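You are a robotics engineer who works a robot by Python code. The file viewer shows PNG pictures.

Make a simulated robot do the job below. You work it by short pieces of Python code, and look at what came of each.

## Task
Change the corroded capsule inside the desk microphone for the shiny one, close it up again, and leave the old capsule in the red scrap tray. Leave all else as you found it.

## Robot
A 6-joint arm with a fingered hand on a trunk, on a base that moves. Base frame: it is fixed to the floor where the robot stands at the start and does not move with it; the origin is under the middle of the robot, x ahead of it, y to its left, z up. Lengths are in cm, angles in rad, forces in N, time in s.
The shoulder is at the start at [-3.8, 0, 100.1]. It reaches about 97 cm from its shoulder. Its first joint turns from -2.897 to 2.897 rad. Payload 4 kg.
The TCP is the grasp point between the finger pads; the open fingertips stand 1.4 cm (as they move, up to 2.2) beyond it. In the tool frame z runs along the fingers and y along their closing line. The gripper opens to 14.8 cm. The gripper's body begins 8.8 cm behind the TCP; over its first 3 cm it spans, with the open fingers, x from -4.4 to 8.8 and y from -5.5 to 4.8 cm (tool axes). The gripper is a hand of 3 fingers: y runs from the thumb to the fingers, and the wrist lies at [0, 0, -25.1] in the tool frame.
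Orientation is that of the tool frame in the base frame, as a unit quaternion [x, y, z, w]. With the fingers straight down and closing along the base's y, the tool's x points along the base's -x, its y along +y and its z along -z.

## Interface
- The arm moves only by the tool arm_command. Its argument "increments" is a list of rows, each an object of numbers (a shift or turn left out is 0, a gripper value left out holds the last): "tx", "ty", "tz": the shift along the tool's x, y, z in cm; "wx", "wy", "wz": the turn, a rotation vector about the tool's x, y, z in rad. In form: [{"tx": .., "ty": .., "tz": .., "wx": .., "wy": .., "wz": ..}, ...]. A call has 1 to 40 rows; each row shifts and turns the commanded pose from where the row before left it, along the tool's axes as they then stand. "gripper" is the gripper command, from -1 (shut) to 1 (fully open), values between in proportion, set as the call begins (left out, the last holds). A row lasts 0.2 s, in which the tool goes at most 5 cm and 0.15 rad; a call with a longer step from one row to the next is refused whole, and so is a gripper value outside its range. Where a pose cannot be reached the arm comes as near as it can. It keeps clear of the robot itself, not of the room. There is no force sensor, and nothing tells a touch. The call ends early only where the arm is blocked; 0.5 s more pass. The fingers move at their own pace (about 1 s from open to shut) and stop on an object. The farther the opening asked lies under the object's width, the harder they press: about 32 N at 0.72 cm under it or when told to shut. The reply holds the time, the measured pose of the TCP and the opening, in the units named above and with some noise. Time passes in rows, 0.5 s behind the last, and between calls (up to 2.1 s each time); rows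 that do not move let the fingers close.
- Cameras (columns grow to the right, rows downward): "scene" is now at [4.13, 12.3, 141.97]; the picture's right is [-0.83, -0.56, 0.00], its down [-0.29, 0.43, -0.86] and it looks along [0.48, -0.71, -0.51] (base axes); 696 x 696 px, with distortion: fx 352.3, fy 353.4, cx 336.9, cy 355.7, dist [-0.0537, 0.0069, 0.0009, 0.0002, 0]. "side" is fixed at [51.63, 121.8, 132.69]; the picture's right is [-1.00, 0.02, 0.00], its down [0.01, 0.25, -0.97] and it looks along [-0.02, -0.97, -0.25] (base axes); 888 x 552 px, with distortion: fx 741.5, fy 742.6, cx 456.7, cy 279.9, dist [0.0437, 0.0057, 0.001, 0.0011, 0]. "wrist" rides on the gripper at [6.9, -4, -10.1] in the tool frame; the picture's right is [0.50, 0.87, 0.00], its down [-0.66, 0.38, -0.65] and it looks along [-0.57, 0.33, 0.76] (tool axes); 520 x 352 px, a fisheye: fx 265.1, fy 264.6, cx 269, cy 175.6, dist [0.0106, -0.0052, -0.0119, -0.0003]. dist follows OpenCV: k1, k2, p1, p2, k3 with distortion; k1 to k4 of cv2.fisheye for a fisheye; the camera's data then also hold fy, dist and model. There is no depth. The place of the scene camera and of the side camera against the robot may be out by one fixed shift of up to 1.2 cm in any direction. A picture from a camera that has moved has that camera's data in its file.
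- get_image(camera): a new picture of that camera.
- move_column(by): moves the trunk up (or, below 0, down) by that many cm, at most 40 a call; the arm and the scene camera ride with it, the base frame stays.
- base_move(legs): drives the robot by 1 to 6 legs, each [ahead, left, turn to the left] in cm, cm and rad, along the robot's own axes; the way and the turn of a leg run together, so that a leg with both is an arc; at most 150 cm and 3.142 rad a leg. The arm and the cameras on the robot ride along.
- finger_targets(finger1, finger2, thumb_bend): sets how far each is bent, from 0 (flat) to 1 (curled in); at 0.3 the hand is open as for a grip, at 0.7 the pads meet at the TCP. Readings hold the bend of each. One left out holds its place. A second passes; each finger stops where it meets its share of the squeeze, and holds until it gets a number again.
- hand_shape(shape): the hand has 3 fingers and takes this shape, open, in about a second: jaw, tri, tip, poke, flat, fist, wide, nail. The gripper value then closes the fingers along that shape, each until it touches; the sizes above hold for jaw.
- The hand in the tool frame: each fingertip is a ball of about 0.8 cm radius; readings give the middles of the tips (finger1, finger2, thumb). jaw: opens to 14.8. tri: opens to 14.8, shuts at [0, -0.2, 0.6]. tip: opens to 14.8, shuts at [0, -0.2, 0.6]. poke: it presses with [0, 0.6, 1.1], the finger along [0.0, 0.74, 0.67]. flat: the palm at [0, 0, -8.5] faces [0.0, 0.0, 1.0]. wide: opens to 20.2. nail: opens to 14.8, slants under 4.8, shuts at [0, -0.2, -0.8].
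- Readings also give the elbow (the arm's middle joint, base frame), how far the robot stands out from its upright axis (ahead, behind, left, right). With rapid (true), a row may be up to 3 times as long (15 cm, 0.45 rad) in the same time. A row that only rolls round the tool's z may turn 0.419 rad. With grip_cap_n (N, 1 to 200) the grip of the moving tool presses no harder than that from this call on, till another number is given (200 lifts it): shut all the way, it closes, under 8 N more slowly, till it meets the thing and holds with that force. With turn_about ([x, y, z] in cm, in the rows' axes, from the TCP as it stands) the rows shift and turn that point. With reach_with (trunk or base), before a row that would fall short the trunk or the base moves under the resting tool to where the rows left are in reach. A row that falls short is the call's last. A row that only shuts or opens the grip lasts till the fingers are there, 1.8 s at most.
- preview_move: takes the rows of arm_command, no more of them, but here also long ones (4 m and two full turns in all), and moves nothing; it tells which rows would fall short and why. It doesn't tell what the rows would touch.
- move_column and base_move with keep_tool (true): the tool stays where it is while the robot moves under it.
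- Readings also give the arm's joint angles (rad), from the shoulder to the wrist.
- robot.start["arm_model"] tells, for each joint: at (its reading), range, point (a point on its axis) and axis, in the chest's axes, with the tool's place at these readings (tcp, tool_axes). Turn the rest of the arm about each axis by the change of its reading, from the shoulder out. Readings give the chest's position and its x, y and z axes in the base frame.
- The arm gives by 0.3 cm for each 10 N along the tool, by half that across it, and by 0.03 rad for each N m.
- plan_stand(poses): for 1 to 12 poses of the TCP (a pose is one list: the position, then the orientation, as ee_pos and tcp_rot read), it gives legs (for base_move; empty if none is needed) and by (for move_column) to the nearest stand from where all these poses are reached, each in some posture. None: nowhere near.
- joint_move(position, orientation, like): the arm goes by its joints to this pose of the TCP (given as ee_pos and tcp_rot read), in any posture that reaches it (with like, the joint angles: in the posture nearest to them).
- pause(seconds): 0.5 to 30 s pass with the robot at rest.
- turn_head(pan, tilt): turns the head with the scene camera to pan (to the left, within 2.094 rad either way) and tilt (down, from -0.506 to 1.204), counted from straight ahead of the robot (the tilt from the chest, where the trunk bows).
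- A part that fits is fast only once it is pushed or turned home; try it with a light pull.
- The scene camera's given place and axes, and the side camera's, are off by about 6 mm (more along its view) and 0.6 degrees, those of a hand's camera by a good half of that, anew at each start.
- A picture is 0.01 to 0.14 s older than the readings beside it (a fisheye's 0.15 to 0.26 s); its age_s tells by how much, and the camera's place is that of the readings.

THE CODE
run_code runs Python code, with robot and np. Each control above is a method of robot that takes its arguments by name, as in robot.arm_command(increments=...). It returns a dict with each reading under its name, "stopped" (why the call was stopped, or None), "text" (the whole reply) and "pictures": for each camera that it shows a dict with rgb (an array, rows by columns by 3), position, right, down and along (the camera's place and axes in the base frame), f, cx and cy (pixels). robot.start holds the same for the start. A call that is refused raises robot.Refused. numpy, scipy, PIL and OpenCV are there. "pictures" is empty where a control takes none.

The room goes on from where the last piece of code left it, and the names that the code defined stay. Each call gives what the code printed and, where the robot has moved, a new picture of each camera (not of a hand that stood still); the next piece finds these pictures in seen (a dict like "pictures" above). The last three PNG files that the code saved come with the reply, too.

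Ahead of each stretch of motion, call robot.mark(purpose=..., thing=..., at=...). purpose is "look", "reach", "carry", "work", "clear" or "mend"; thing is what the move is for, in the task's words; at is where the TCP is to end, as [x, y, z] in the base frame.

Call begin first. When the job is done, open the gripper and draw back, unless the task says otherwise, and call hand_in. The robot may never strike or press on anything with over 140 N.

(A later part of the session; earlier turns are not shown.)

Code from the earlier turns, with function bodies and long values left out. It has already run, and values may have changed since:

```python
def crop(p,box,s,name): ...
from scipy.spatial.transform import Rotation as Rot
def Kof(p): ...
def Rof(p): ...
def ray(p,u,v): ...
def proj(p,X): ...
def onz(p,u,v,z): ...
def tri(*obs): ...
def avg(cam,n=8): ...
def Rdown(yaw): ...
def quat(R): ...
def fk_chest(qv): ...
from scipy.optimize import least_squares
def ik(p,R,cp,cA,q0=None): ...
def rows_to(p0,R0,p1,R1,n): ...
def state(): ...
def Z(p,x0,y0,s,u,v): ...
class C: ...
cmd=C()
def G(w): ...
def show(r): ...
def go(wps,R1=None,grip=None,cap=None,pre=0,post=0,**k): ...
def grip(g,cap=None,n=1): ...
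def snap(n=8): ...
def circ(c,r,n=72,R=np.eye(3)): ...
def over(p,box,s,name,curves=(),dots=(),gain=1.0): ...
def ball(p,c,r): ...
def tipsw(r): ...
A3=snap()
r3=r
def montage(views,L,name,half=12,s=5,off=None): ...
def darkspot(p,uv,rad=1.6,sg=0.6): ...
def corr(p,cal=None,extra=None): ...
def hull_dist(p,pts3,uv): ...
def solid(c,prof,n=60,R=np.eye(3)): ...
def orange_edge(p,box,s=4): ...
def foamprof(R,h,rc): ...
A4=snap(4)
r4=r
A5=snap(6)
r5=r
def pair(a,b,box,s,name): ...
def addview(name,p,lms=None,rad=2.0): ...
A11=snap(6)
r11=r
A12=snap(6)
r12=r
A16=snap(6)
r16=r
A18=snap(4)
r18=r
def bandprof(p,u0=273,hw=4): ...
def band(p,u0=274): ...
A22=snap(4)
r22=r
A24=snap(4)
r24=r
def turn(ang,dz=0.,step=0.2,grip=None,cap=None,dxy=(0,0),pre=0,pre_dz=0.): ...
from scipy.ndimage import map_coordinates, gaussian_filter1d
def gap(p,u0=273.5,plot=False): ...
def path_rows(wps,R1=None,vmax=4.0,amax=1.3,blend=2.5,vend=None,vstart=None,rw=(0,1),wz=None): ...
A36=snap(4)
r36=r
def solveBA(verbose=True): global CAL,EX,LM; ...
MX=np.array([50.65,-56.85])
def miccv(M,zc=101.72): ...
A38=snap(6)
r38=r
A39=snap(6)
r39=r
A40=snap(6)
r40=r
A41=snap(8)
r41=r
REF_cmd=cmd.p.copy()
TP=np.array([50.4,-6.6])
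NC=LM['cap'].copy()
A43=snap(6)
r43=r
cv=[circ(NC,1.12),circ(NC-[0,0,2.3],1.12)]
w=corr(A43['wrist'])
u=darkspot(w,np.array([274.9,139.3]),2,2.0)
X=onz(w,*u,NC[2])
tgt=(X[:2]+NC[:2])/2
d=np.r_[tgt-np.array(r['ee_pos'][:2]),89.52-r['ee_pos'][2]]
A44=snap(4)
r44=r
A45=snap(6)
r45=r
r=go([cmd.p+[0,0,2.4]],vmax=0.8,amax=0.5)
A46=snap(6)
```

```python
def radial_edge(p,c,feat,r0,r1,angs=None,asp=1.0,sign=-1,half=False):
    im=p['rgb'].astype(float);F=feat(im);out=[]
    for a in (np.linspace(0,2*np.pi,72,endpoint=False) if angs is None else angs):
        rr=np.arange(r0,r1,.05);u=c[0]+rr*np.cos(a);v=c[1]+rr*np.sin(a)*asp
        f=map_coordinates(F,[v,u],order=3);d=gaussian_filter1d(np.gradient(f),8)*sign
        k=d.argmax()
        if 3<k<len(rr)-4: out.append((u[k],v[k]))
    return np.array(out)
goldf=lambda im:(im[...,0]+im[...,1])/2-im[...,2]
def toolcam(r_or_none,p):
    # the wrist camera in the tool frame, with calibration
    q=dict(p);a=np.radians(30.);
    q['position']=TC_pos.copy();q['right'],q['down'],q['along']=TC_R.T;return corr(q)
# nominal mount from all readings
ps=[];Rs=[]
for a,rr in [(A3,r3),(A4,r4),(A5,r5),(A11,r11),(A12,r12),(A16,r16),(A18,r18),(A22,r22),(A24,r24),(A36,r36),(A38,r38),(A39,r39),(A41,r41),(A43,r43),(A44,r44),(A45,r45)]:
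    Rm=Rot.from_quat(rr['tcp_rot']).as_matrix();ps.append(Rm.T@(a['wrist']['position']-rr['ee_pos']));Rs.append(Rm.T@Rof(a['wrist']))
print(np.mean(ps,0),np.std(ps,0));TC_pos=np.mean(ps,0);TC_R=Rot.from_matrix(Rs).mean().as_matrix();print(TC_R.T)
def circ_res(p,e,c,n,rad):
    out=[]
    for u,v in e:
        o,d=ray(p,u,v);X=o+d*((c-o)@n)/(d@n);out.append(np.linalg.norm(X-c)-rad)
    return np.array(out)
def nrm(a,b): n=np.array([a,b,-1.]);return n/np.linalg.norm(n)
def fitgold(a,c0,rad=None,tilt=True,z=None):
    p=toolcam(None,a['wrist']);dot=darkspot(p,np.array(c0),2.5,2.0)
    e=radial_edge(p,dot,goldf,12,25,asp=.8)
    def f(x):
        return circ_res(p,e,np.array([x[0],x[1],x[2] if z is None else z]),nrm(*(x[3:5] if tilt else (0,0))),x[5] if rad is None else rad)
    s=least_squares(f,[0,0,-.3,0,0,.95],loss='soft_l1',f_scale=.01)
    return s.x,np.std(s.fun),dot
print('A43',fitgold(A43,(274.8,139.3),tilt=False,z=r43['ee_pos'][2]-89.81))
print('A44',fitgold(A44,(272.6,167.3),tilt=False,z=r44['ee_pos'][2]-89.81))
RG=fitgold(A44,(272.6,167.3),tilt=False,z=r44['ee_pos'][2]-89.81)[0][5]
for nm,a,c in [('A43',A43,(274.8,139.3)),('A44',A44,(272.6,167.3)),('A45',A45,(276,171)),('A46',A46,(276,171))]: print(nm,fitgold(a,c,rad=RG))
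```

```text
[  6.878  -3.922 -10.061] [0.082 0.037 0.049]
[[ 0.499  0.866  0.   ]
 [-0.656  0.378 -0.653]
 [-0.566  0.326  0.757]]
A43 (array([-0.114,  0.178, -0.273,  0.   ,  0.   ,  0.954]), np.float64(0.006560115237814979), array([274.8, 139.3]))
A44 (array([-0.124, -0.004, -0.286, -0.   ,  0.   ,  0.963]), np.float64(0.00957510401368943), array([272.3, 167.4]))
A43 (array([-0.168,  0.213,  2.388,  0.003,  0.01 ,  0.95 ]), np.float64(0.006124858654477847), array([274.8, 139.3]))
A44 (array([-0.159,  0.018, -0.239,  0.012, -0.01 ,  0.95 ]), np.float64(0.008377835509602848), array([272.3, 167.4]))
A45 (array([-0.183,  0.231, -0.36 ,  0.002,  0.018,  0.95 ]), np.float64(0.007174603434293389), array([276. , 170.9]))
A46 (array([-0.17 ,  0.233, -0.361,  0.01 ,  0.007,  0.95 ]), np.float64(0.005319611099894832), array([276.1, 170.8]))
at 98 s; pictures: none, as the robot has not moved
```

```python
H=np.array([REF_cmd[0]+0.02,REF_cmd[1]-0.2]);print(H)
r=go([[51.1,-21.5,97.0],[50.9,-46,105.2],[*H,105.4],[*H,102.95]],vmax=4.0,amax=1.0,blend=4,vend=(0.6,0.5),post=2)
A47=snap(10);r47=r
pair(A41['wrist'],A47['wrist'],(225,70,325,200),7,'a.png')
pair(A40['side'],A47['side'],(425,195,460,235),20,'b.png')
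pair(A41['scene'],A47['scene'],(362,270,398,320),18,'c.png')
```

```text
[ 50.84 -56.97]
t 102.1 stop None pos [50.66, -57.11, 103.1] err [-0.18 -0.14  0.15] rot err [ 0.    -0.002  0.004] w 1.81 
   tips [[1.55, 0.88, 0.49], [-1.42, 0.87, 0.51], [-0.05, -1.44, 0.6]] bend [0.66, 0.66, 0.66] chest [5.3, -31.91, 100.64]
at 102 s; pictures: scene, wrist, side, a.png, b.png, c.png
```

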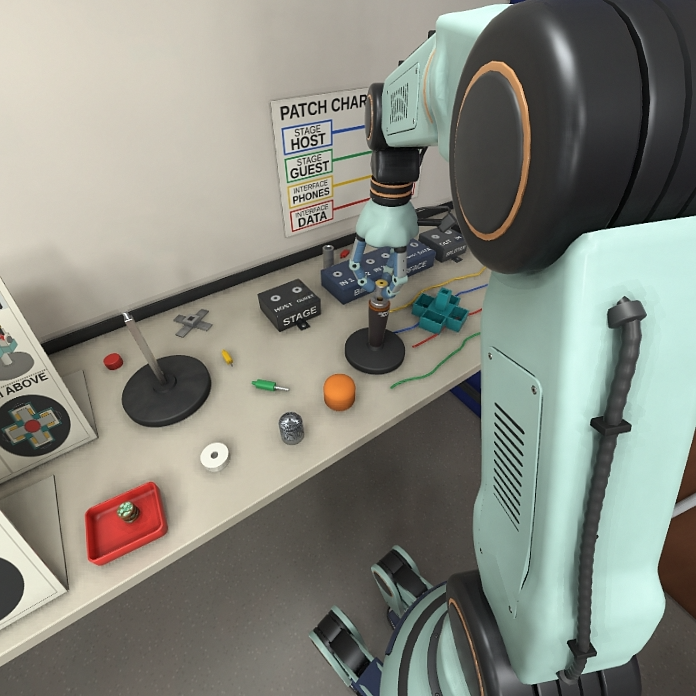

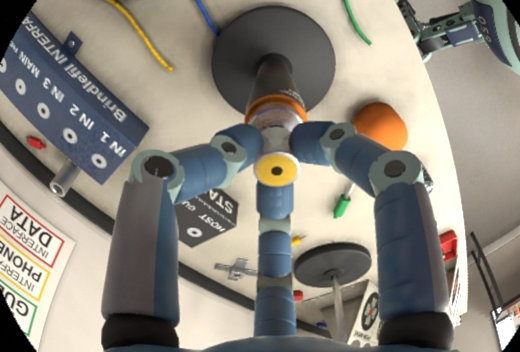

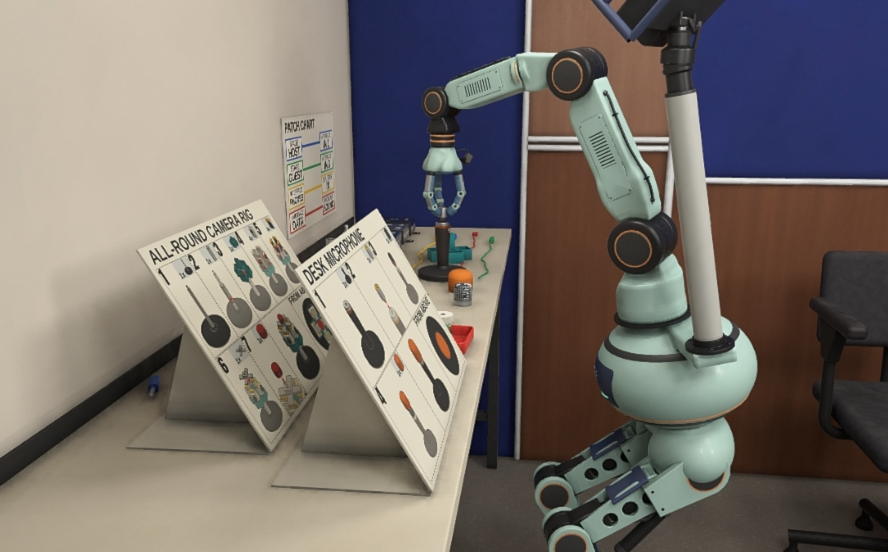

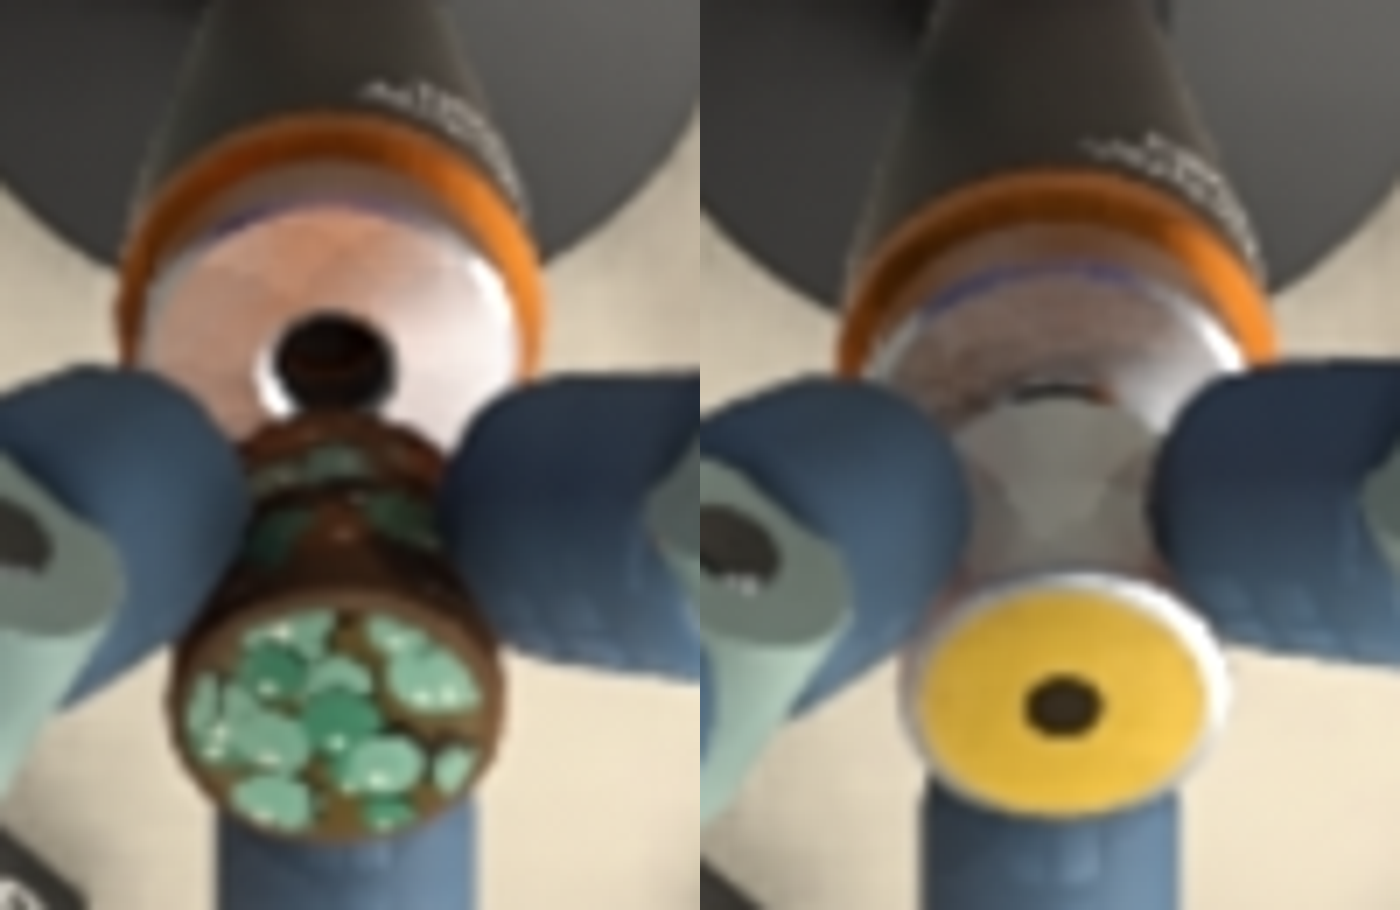

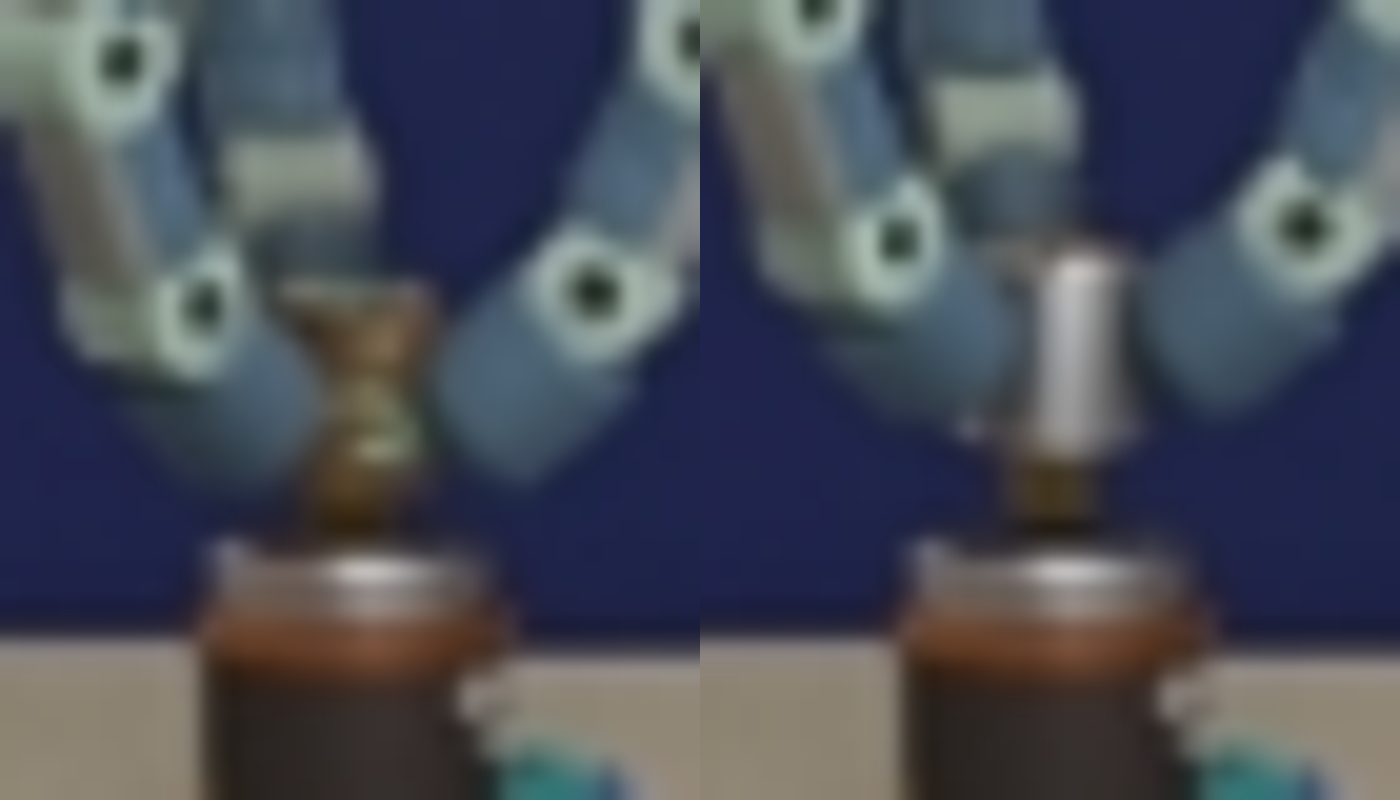

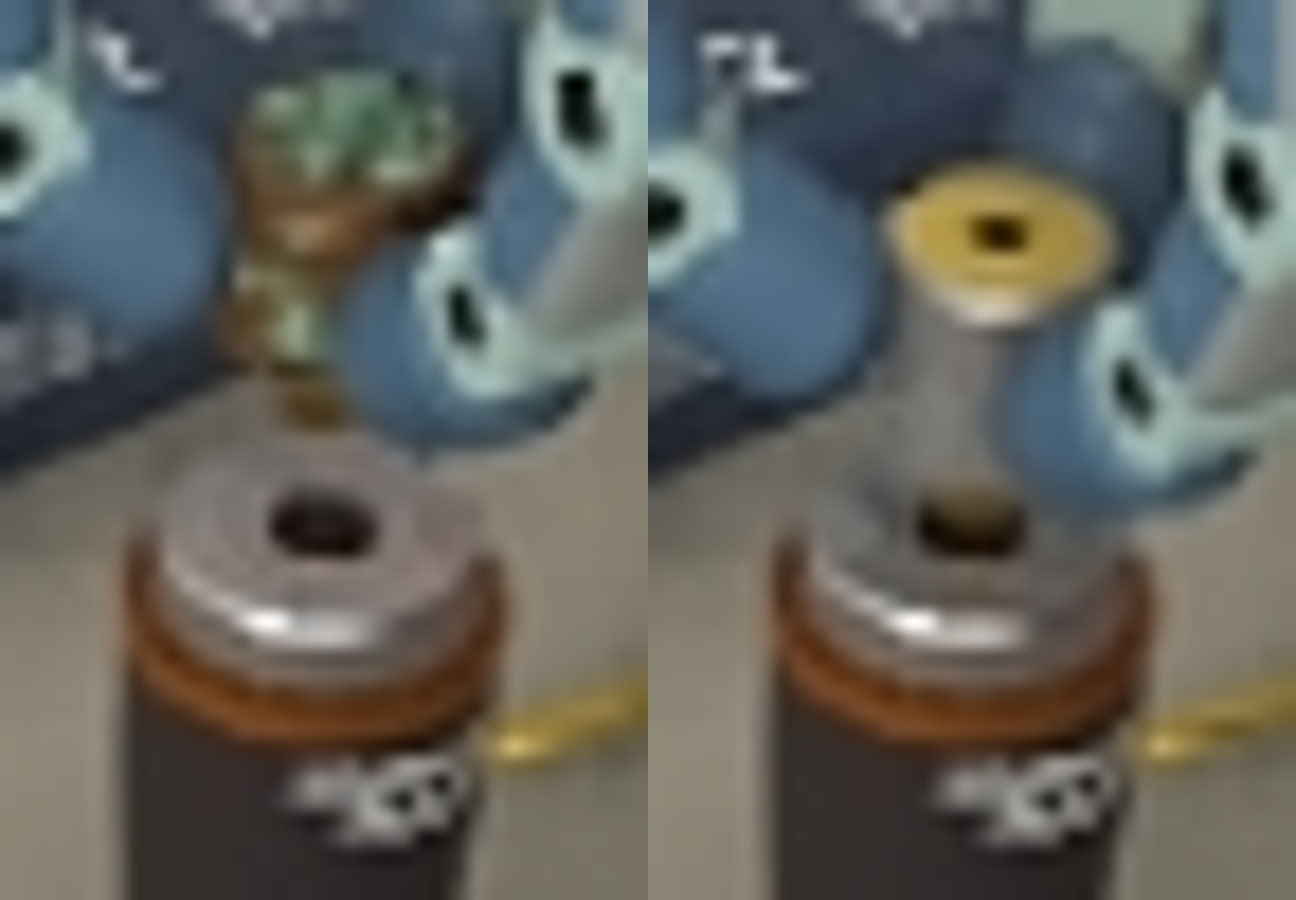

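```python
orf=lambda im:im[...,0]-im[...,2]
def fitring(a,rr,zw=98.5,rad=1.92):
    p=toolcam(None,a['wrist']);z=rr['ee_pos'][2]-zw
    c=np.array([-.15,.1,z]);pr=proj(p,circ(c,rad));cc=pr.mean(0);ru=np.ptp(pr[:,0])/2;asp=np.ptp(pr[:,1])/2/ru
    e=radial_edge(p,cc,orf,ru-4,ru+4,angs=np.radians(np.linspace(-150,-30,41)),asp=asp)
    s=least_squares(lambda x:circ_res(p,e,np.array([x[0],x[1],z]),nrm(0,0),rad),[0,0],loss='soft_l1',f_scale=.01)
    return s.x,np.std(s.fun)
def camdir(v): return np.array([v[0]*.5+v[1]*.866,-v[0]*.866+v[1]*.5])  # (picture right, away from camera)
for nm,a,rr in [('38',A38,r38),('39',A39,r39),('40',A40,r40),('41',A41,r41),('47',A47,r47)]:
    x,sd=fitring(a,rr);print(nm,x,camdir(x),sd)
g=fitgold(A47,(276.4,170.5),rad=RG);print(g,camdir(g[0][:2]))
g=fitgold(A47,(276.4,170.5),rad=RG,tilt=False);print(g,camdir(g[0][:2]))
```

```text
38 [-0.179 -0.021] [-0.107  0.145] 0.01389359593821895
39 [-0.192  0.033] [-0.068  0.183] 0.011400424056383068
40 [-0.114  0.114] [0.042 0.156] 0.008222713943129715
41 [-0.161  0.005] [-0.076  0.142] 0.023553009318488714
47 [-0.232  0.284] [0.131 0.343] 0.011293659752975282
(array([-0.135,  0.223, -0.381,  0.016, -0.01 ,  0.95 ]), np.float64(0.006452211426106808), array([276.2, 170.5])) [0.125 0.228]
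(array([-0.082,  0.189, -0.459,  0.   ,  0.   ,  0.95 ]), np.float64(0.008183501539308179), array([276.2, 170.5])) [0.123 0.166]
at 102 s; pictures: none, as the robot has not moved
```

```python
robot.mark(purpose='work',thing='push the shiny capsule into its socket',at=[50.7,-57.05,101.3])
r=go([cmd.p+[0.05,0.05,-0.3],cmd.p+[0.05,0.05,-1.1]],vmax=0.35,amax=0.4)
A48=snap(6);r48=r
print(fitgold(A48,(276.4,170.5),rad=RG),camdir(fitring(A48,r48)[0]))
pair(A47['wrist'],A48['wrist'],(225,70,325,200),7,'a.png')
pair(A47['side'],A48['side'],(425,195,460,235),20,'b.png')
pair(A47['scene'],A48['scene'],(362,270,398,320),18,'c.png')
```

```text
t 103.1 stop None pos [50.81, -57.05, 101.86] err [-0.08 -0.13  0.01] rot err [-0.002 -0.002  0.004] w 1.82 
   tips [[1.55, 0.88, 0.49], [-1.42, 0.87, 0.51], [-0.05, -1.44, 0.6]] bend [0.66, 0.66, 0.66] chest [5.28, -31.93, 100.64]
(array([-0.131,  0.218, -0.377,  0.017, -0.008,  0.95 ]), np.float64(0.006090161631116778), array([276.2, 170.4])) [0.108 0.104]
at 103 s; pictures: scene, wrist, side, a.png, b.png, c.png
```

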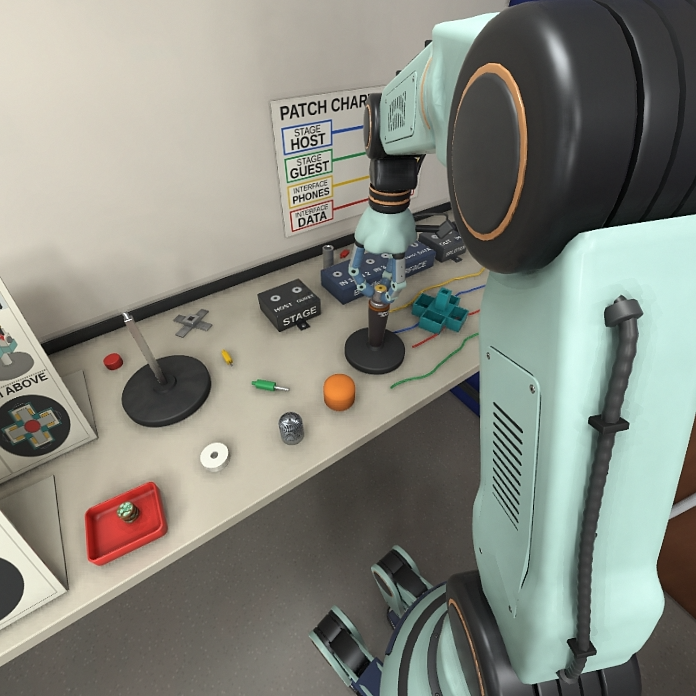

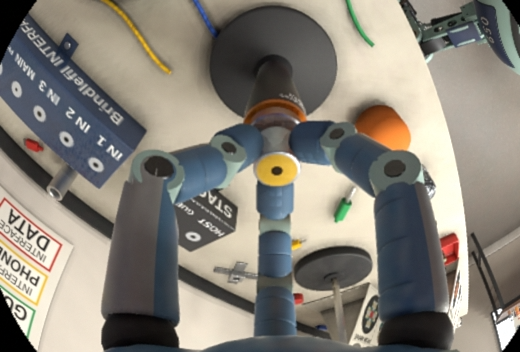

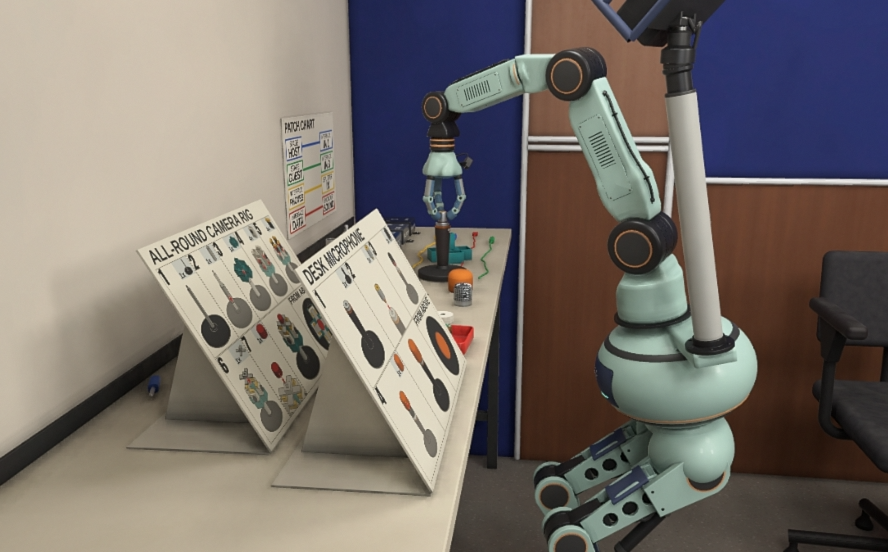

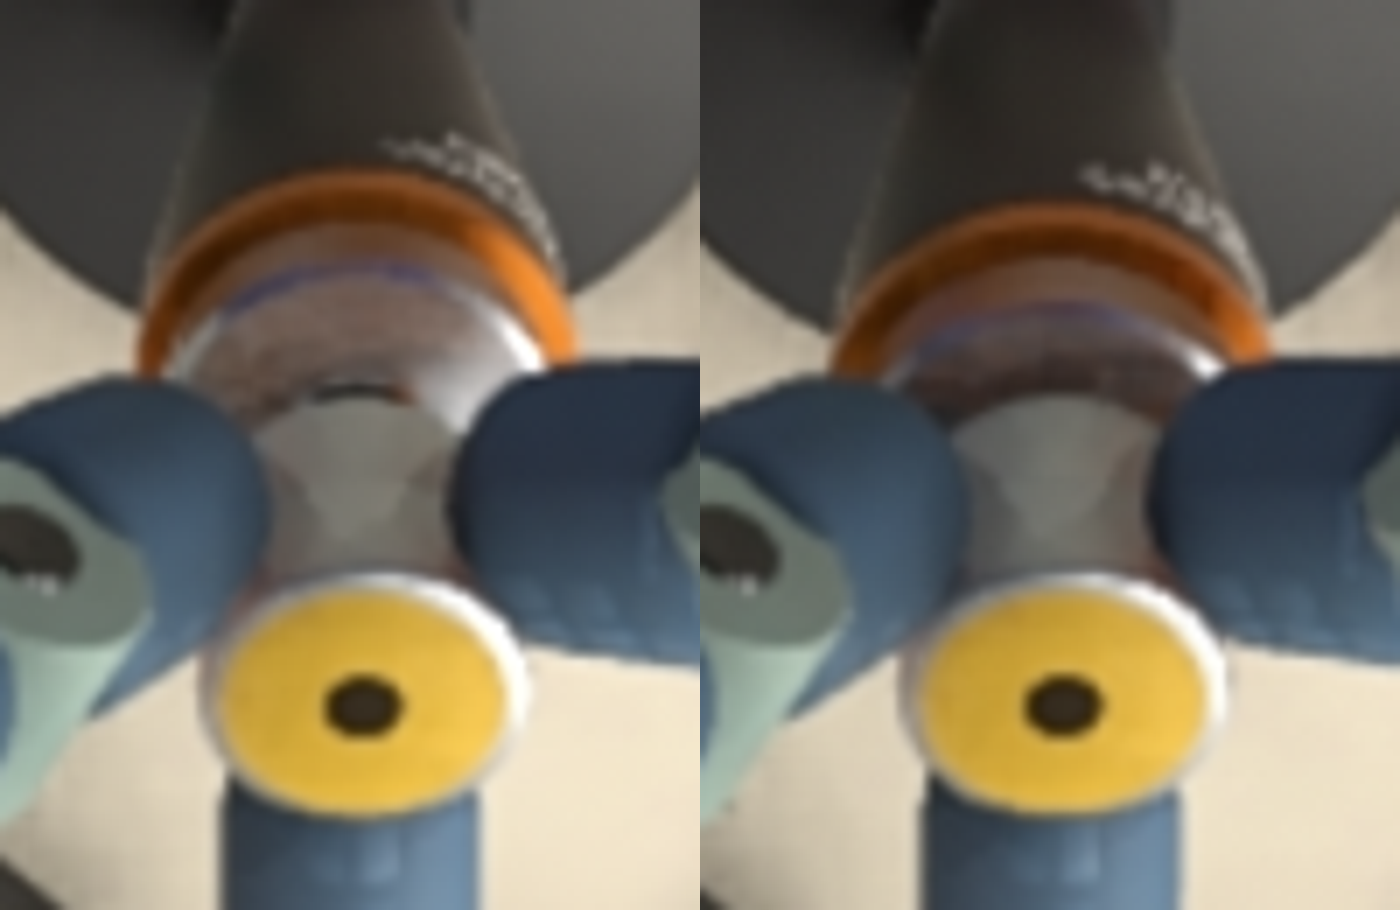

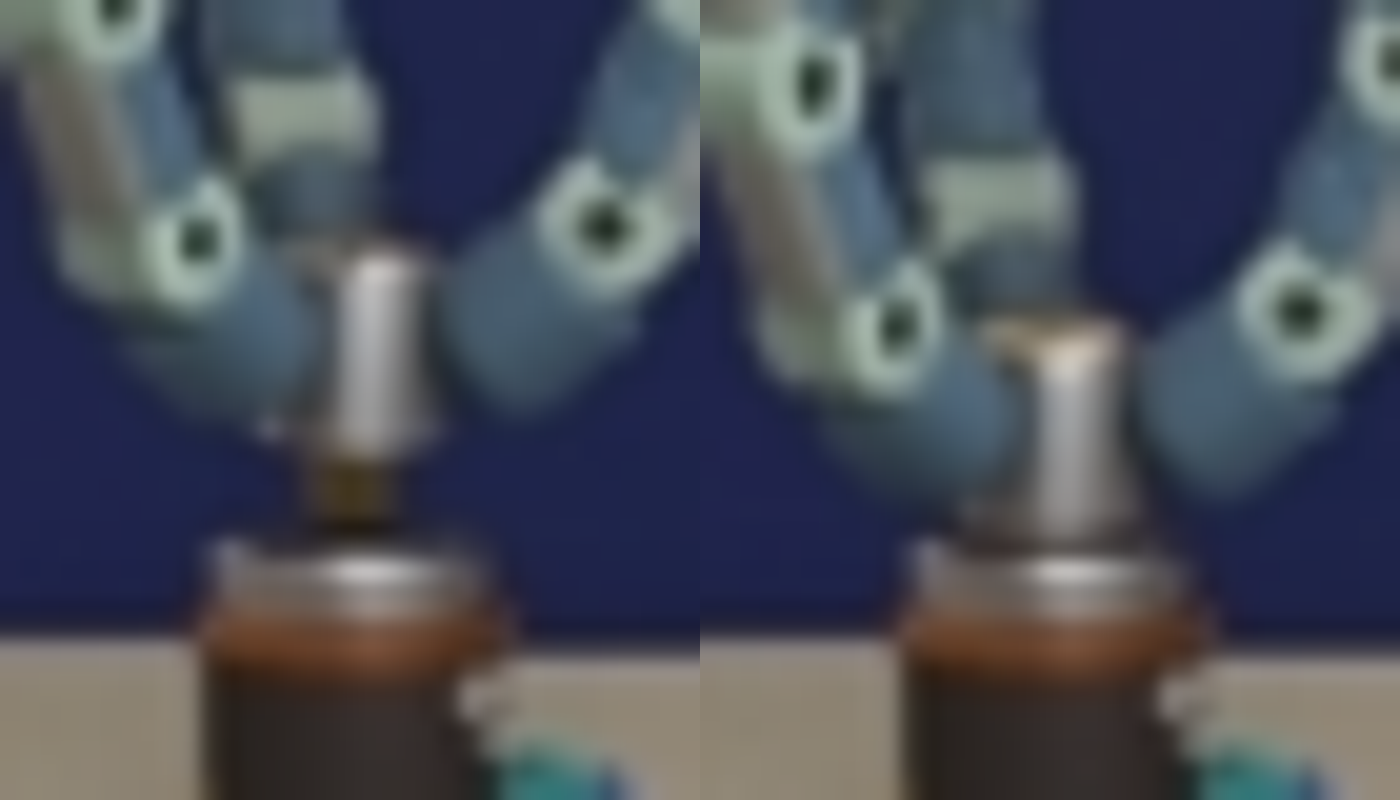

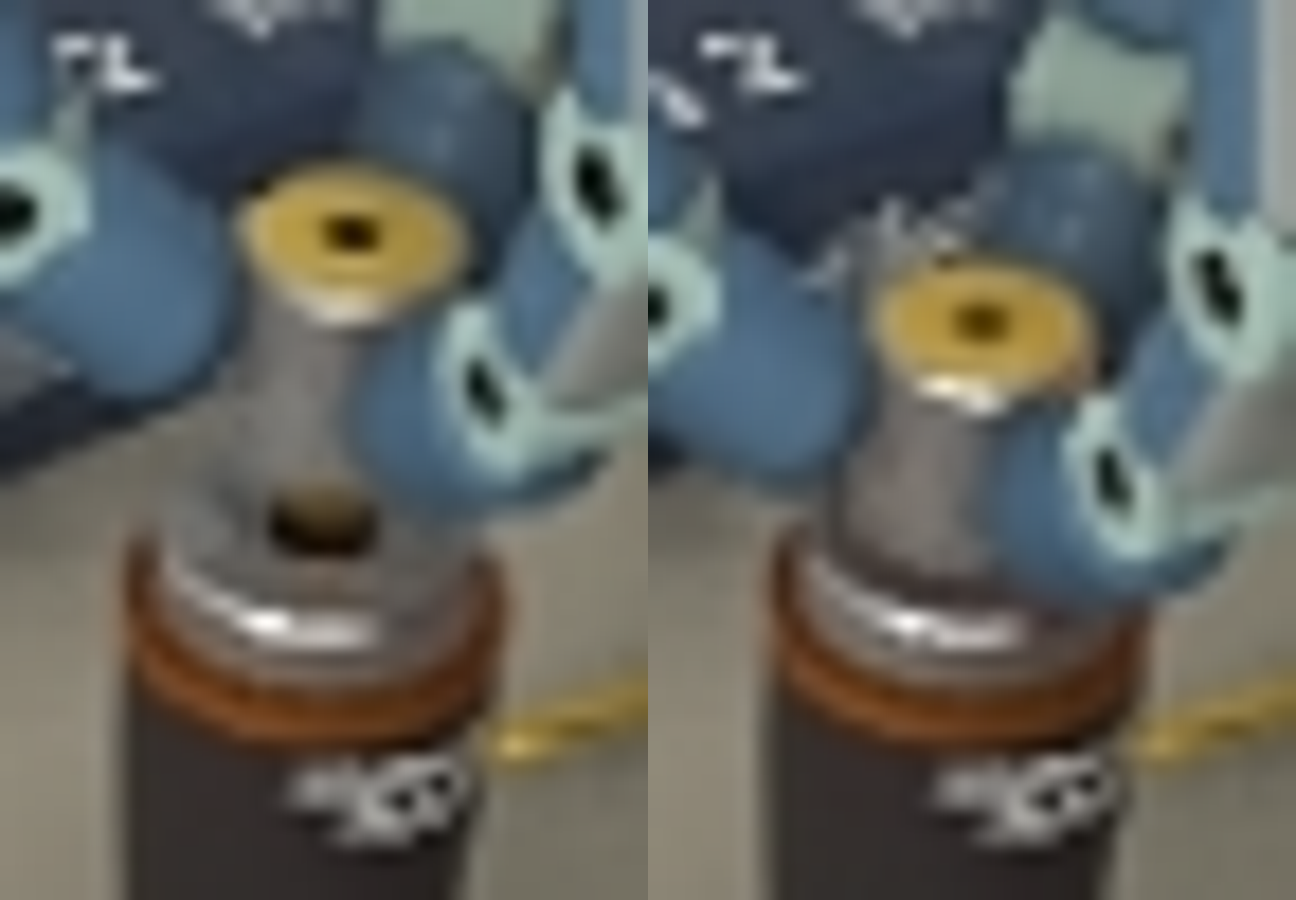

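```python
r=go([cmd.p+[0,0,-0.95]],cap=20,vmax=0.25,amax=0.4,post=1)
A49=snap(6);r49=r
print(fitgold(A49,(276.4,171.5),rad=RG),camdir(fitring(A49,r49)[0]))
pair(A39['wrist'],A49['wrist'],(225,70,325,200),7,'a.png')
pair(A39['side'],A49['side'],(425,195,460,235),20,'b.png')
pair(A39['scene'],A49['scene'],(362,270,398,320),18,'c.png')
```

```text
t 104.4 stop None pos [50.79, -57.21, 101.66] err [-0.1  -0.29  0.76] rot err [-0.002 -0.002  0.006] w 1.87 
   tips [[1.55, 0.88, 0.49], [-1.45, 0.89, 0.4], [0.02, -1.51, 0.45]] bend [0.66, 0.66, 0.66] chest [5.21, -31.85, 100.62]
(array([-0.124,  0.21 , -0.489,  0.011, -0.008,  0.95 ]), np.float64(0.006228934071467827), array([276.2, 171.6])) [0.134 0.251]
at 104 s; pictures: scene, wrist, side, a.png, b.png, c.png
```

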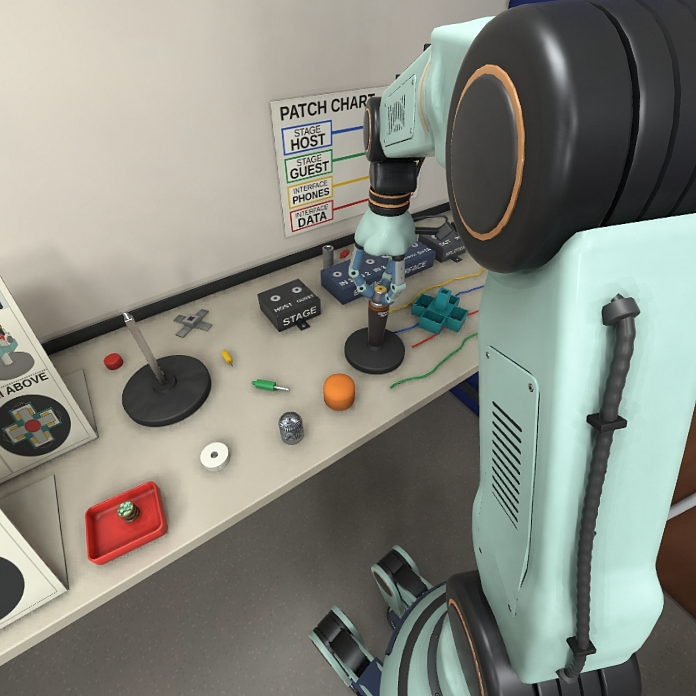

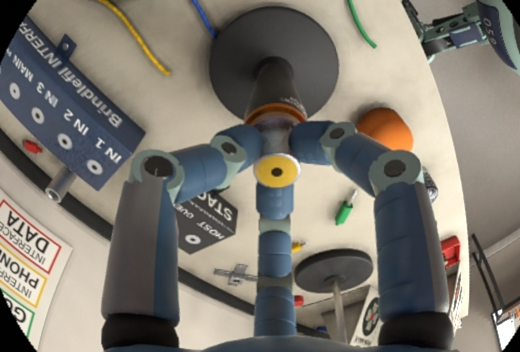

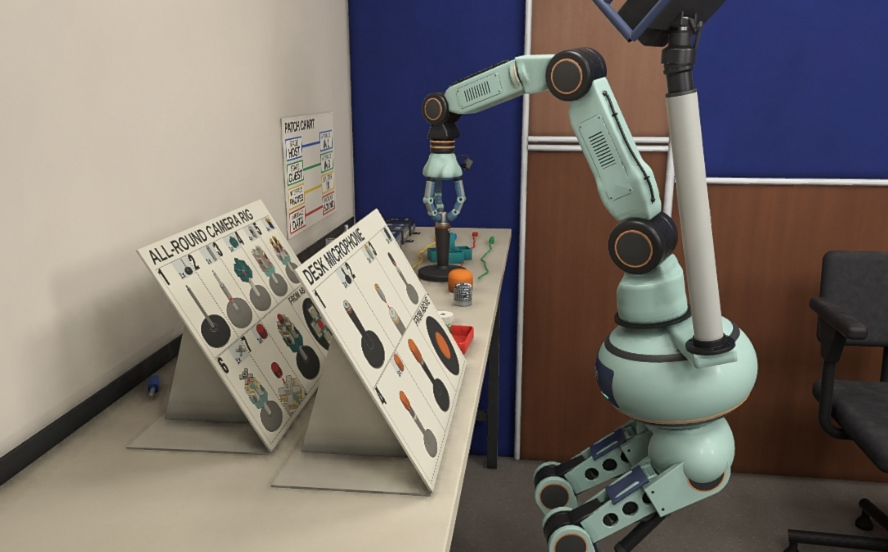

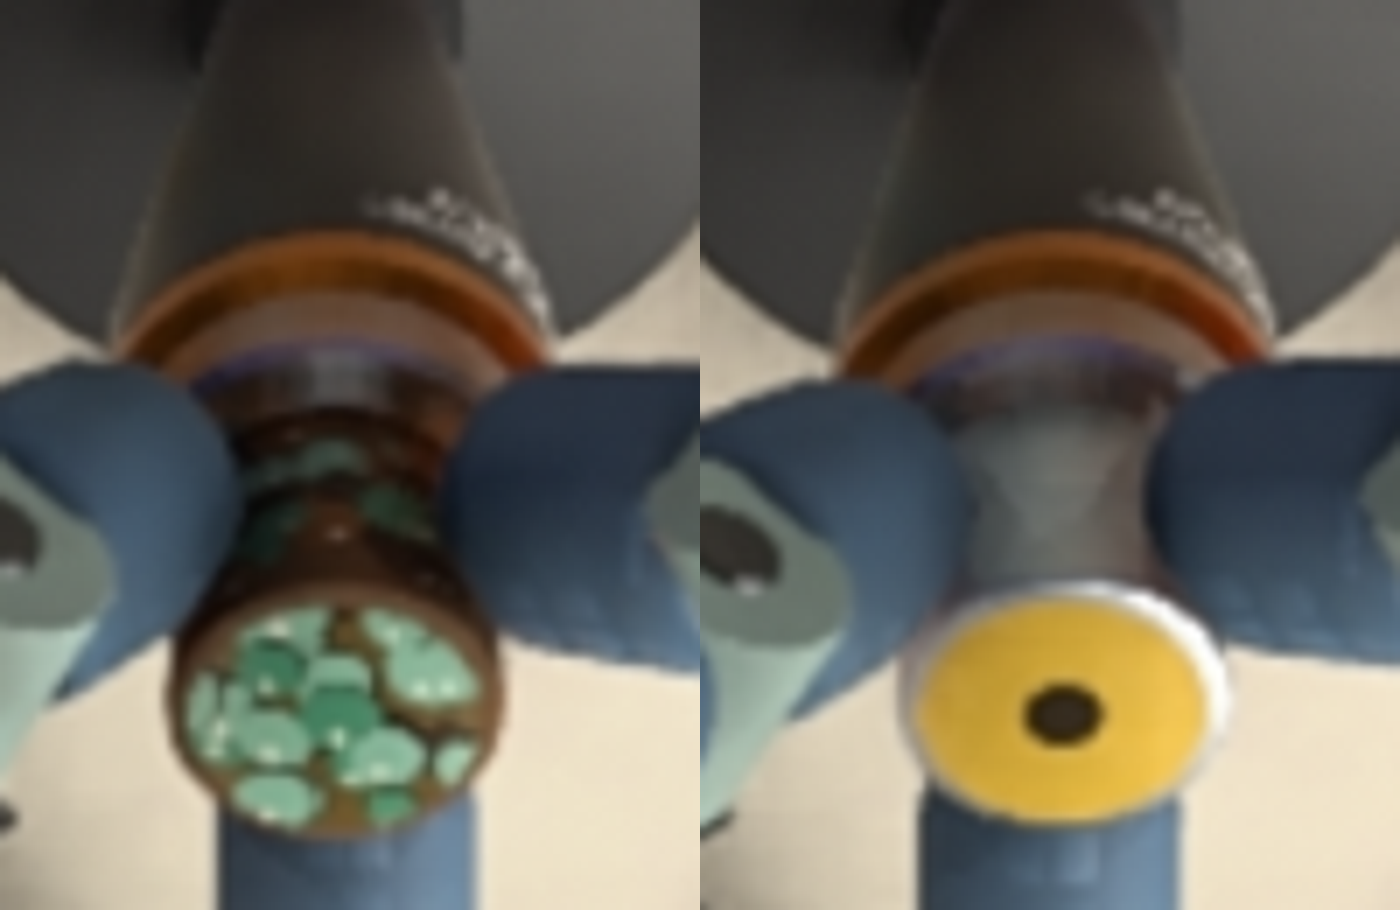

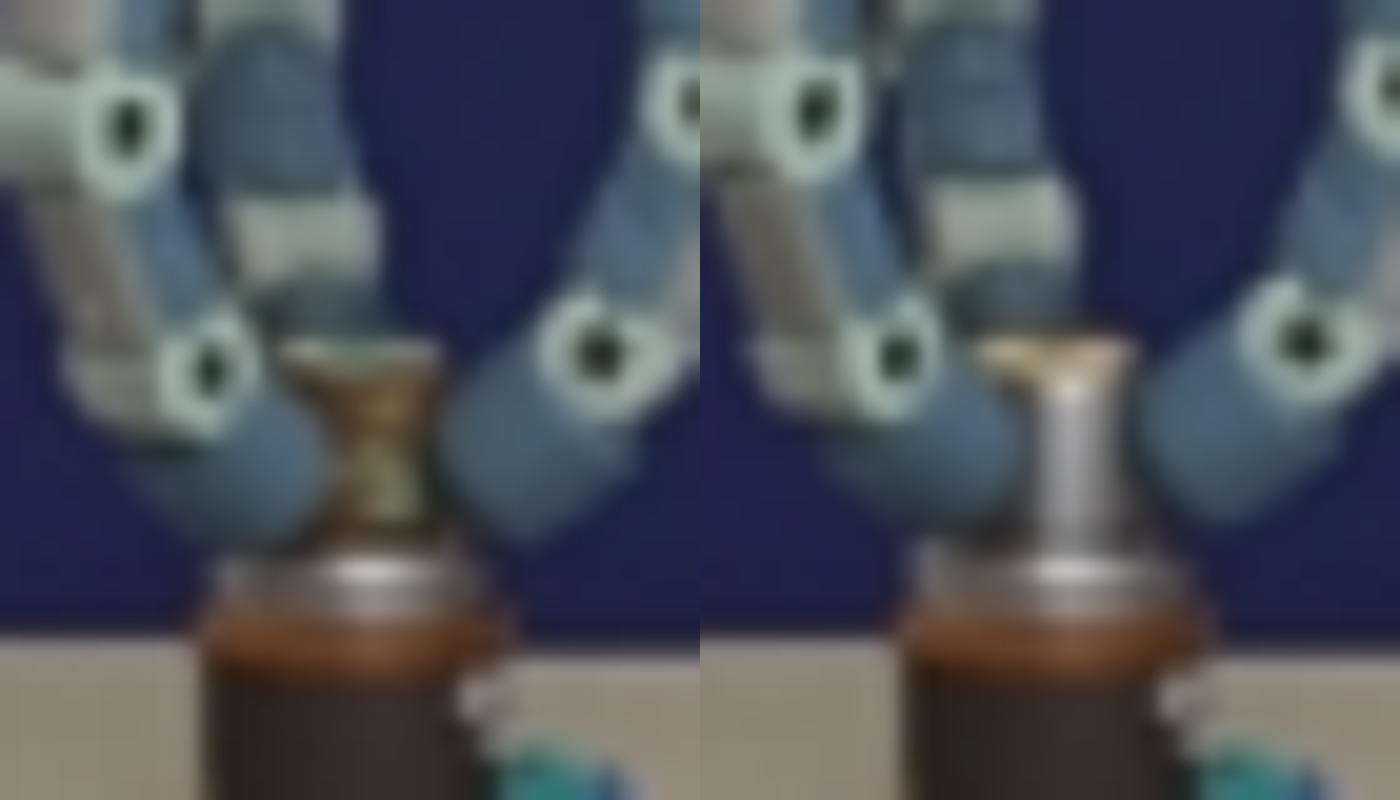

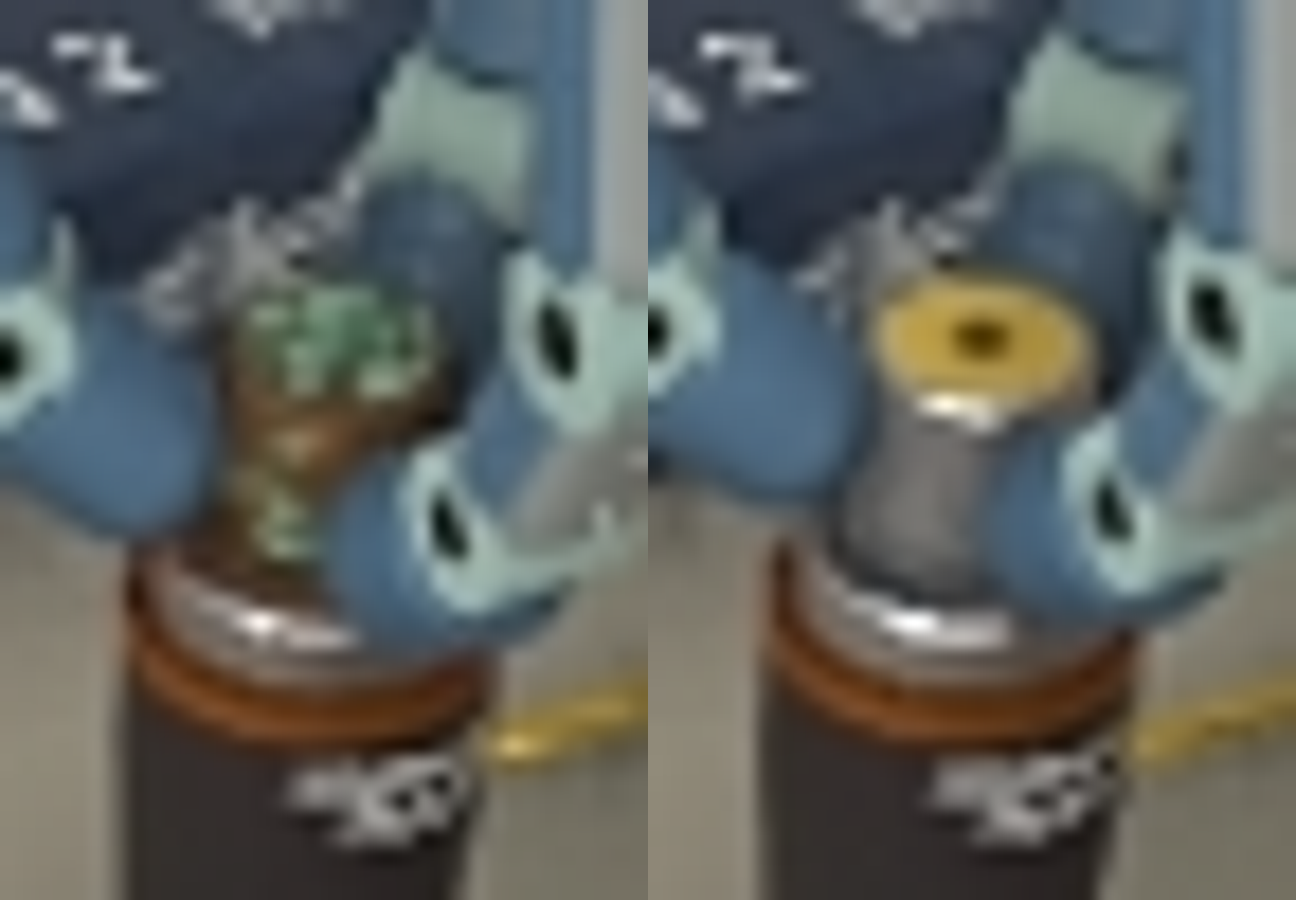

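```python
robot.mark(purpose='work',thing='check the shiny capsule with a light pull',at=[50.75,-57.1,102.1])
r=go([cmd.p+[0,0,0.68]],vmax=0.5,amax=0.6)
A50=snap(6);r50=r
r=go([cmd.p+[0,0,0.5]],cap=1.5,pre=1,vmax=0.2,amax=0.4,post=1)
A51=snap(6);r51=r
for a,rr in ((A50,r50),(A51,r51)): 
    g=fitgold(a,(276.4,169),rad=RG);print(g,'top z',rr['ee_pos'][2]-g[0][2])
pair(A50['wrist'],A51['wrist'],(225,70,325,200),7,'a.png')
pair(A50['side'],A51['side'],(425,195,460,235),20,'b.png')
pair(A50['scene'],A51['scene'],(362,270,398,320),18,'c.png')
```

```text
t 105.1 stop None pos [50.75, -57.04, 101.69] err [-0.14 -0.12  0.11] rot err [0.    0.    0.004] w 1.86 
   tips [[1.55, 0.88, 0.49], [-1.45, 0.89, 0.4], [0.02, -1.51, 0.45]] bend [0.66, 0.66, 0.66] chest [5.24, -31.95, 100.62]
t 106.6 stop None pos [50.65, -57.03, 101.95] err [-0.24 -0.11 -0.13] rot err [ 0.    -0.002  0.006] w 1.76 
   tips [[1.57, 0.9, 0.65], [-1.58, 0.88, 0.62], [0.07, -1.73, 0.64]] bend [0.64, 0.64, 0.66] chest [5.26, -31.95, 100.63]
(array([-0.153,  0.242, -0.416,  0.018, -0.01 ,  0.95 ]), np.float64(0.006458754315361735), array([276.4, 171.3])) top z 102.10591082698011
(array([-0.13 ,  0.219, -0.158,  0.009, -0.013,  0.95 ]), np.float64(0.007239777322101158), array([276.3, 167.4])) top z 102.10798740718153
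at 107 s; pictures: scene, wrist, side, a.png, b.png, c.png
```

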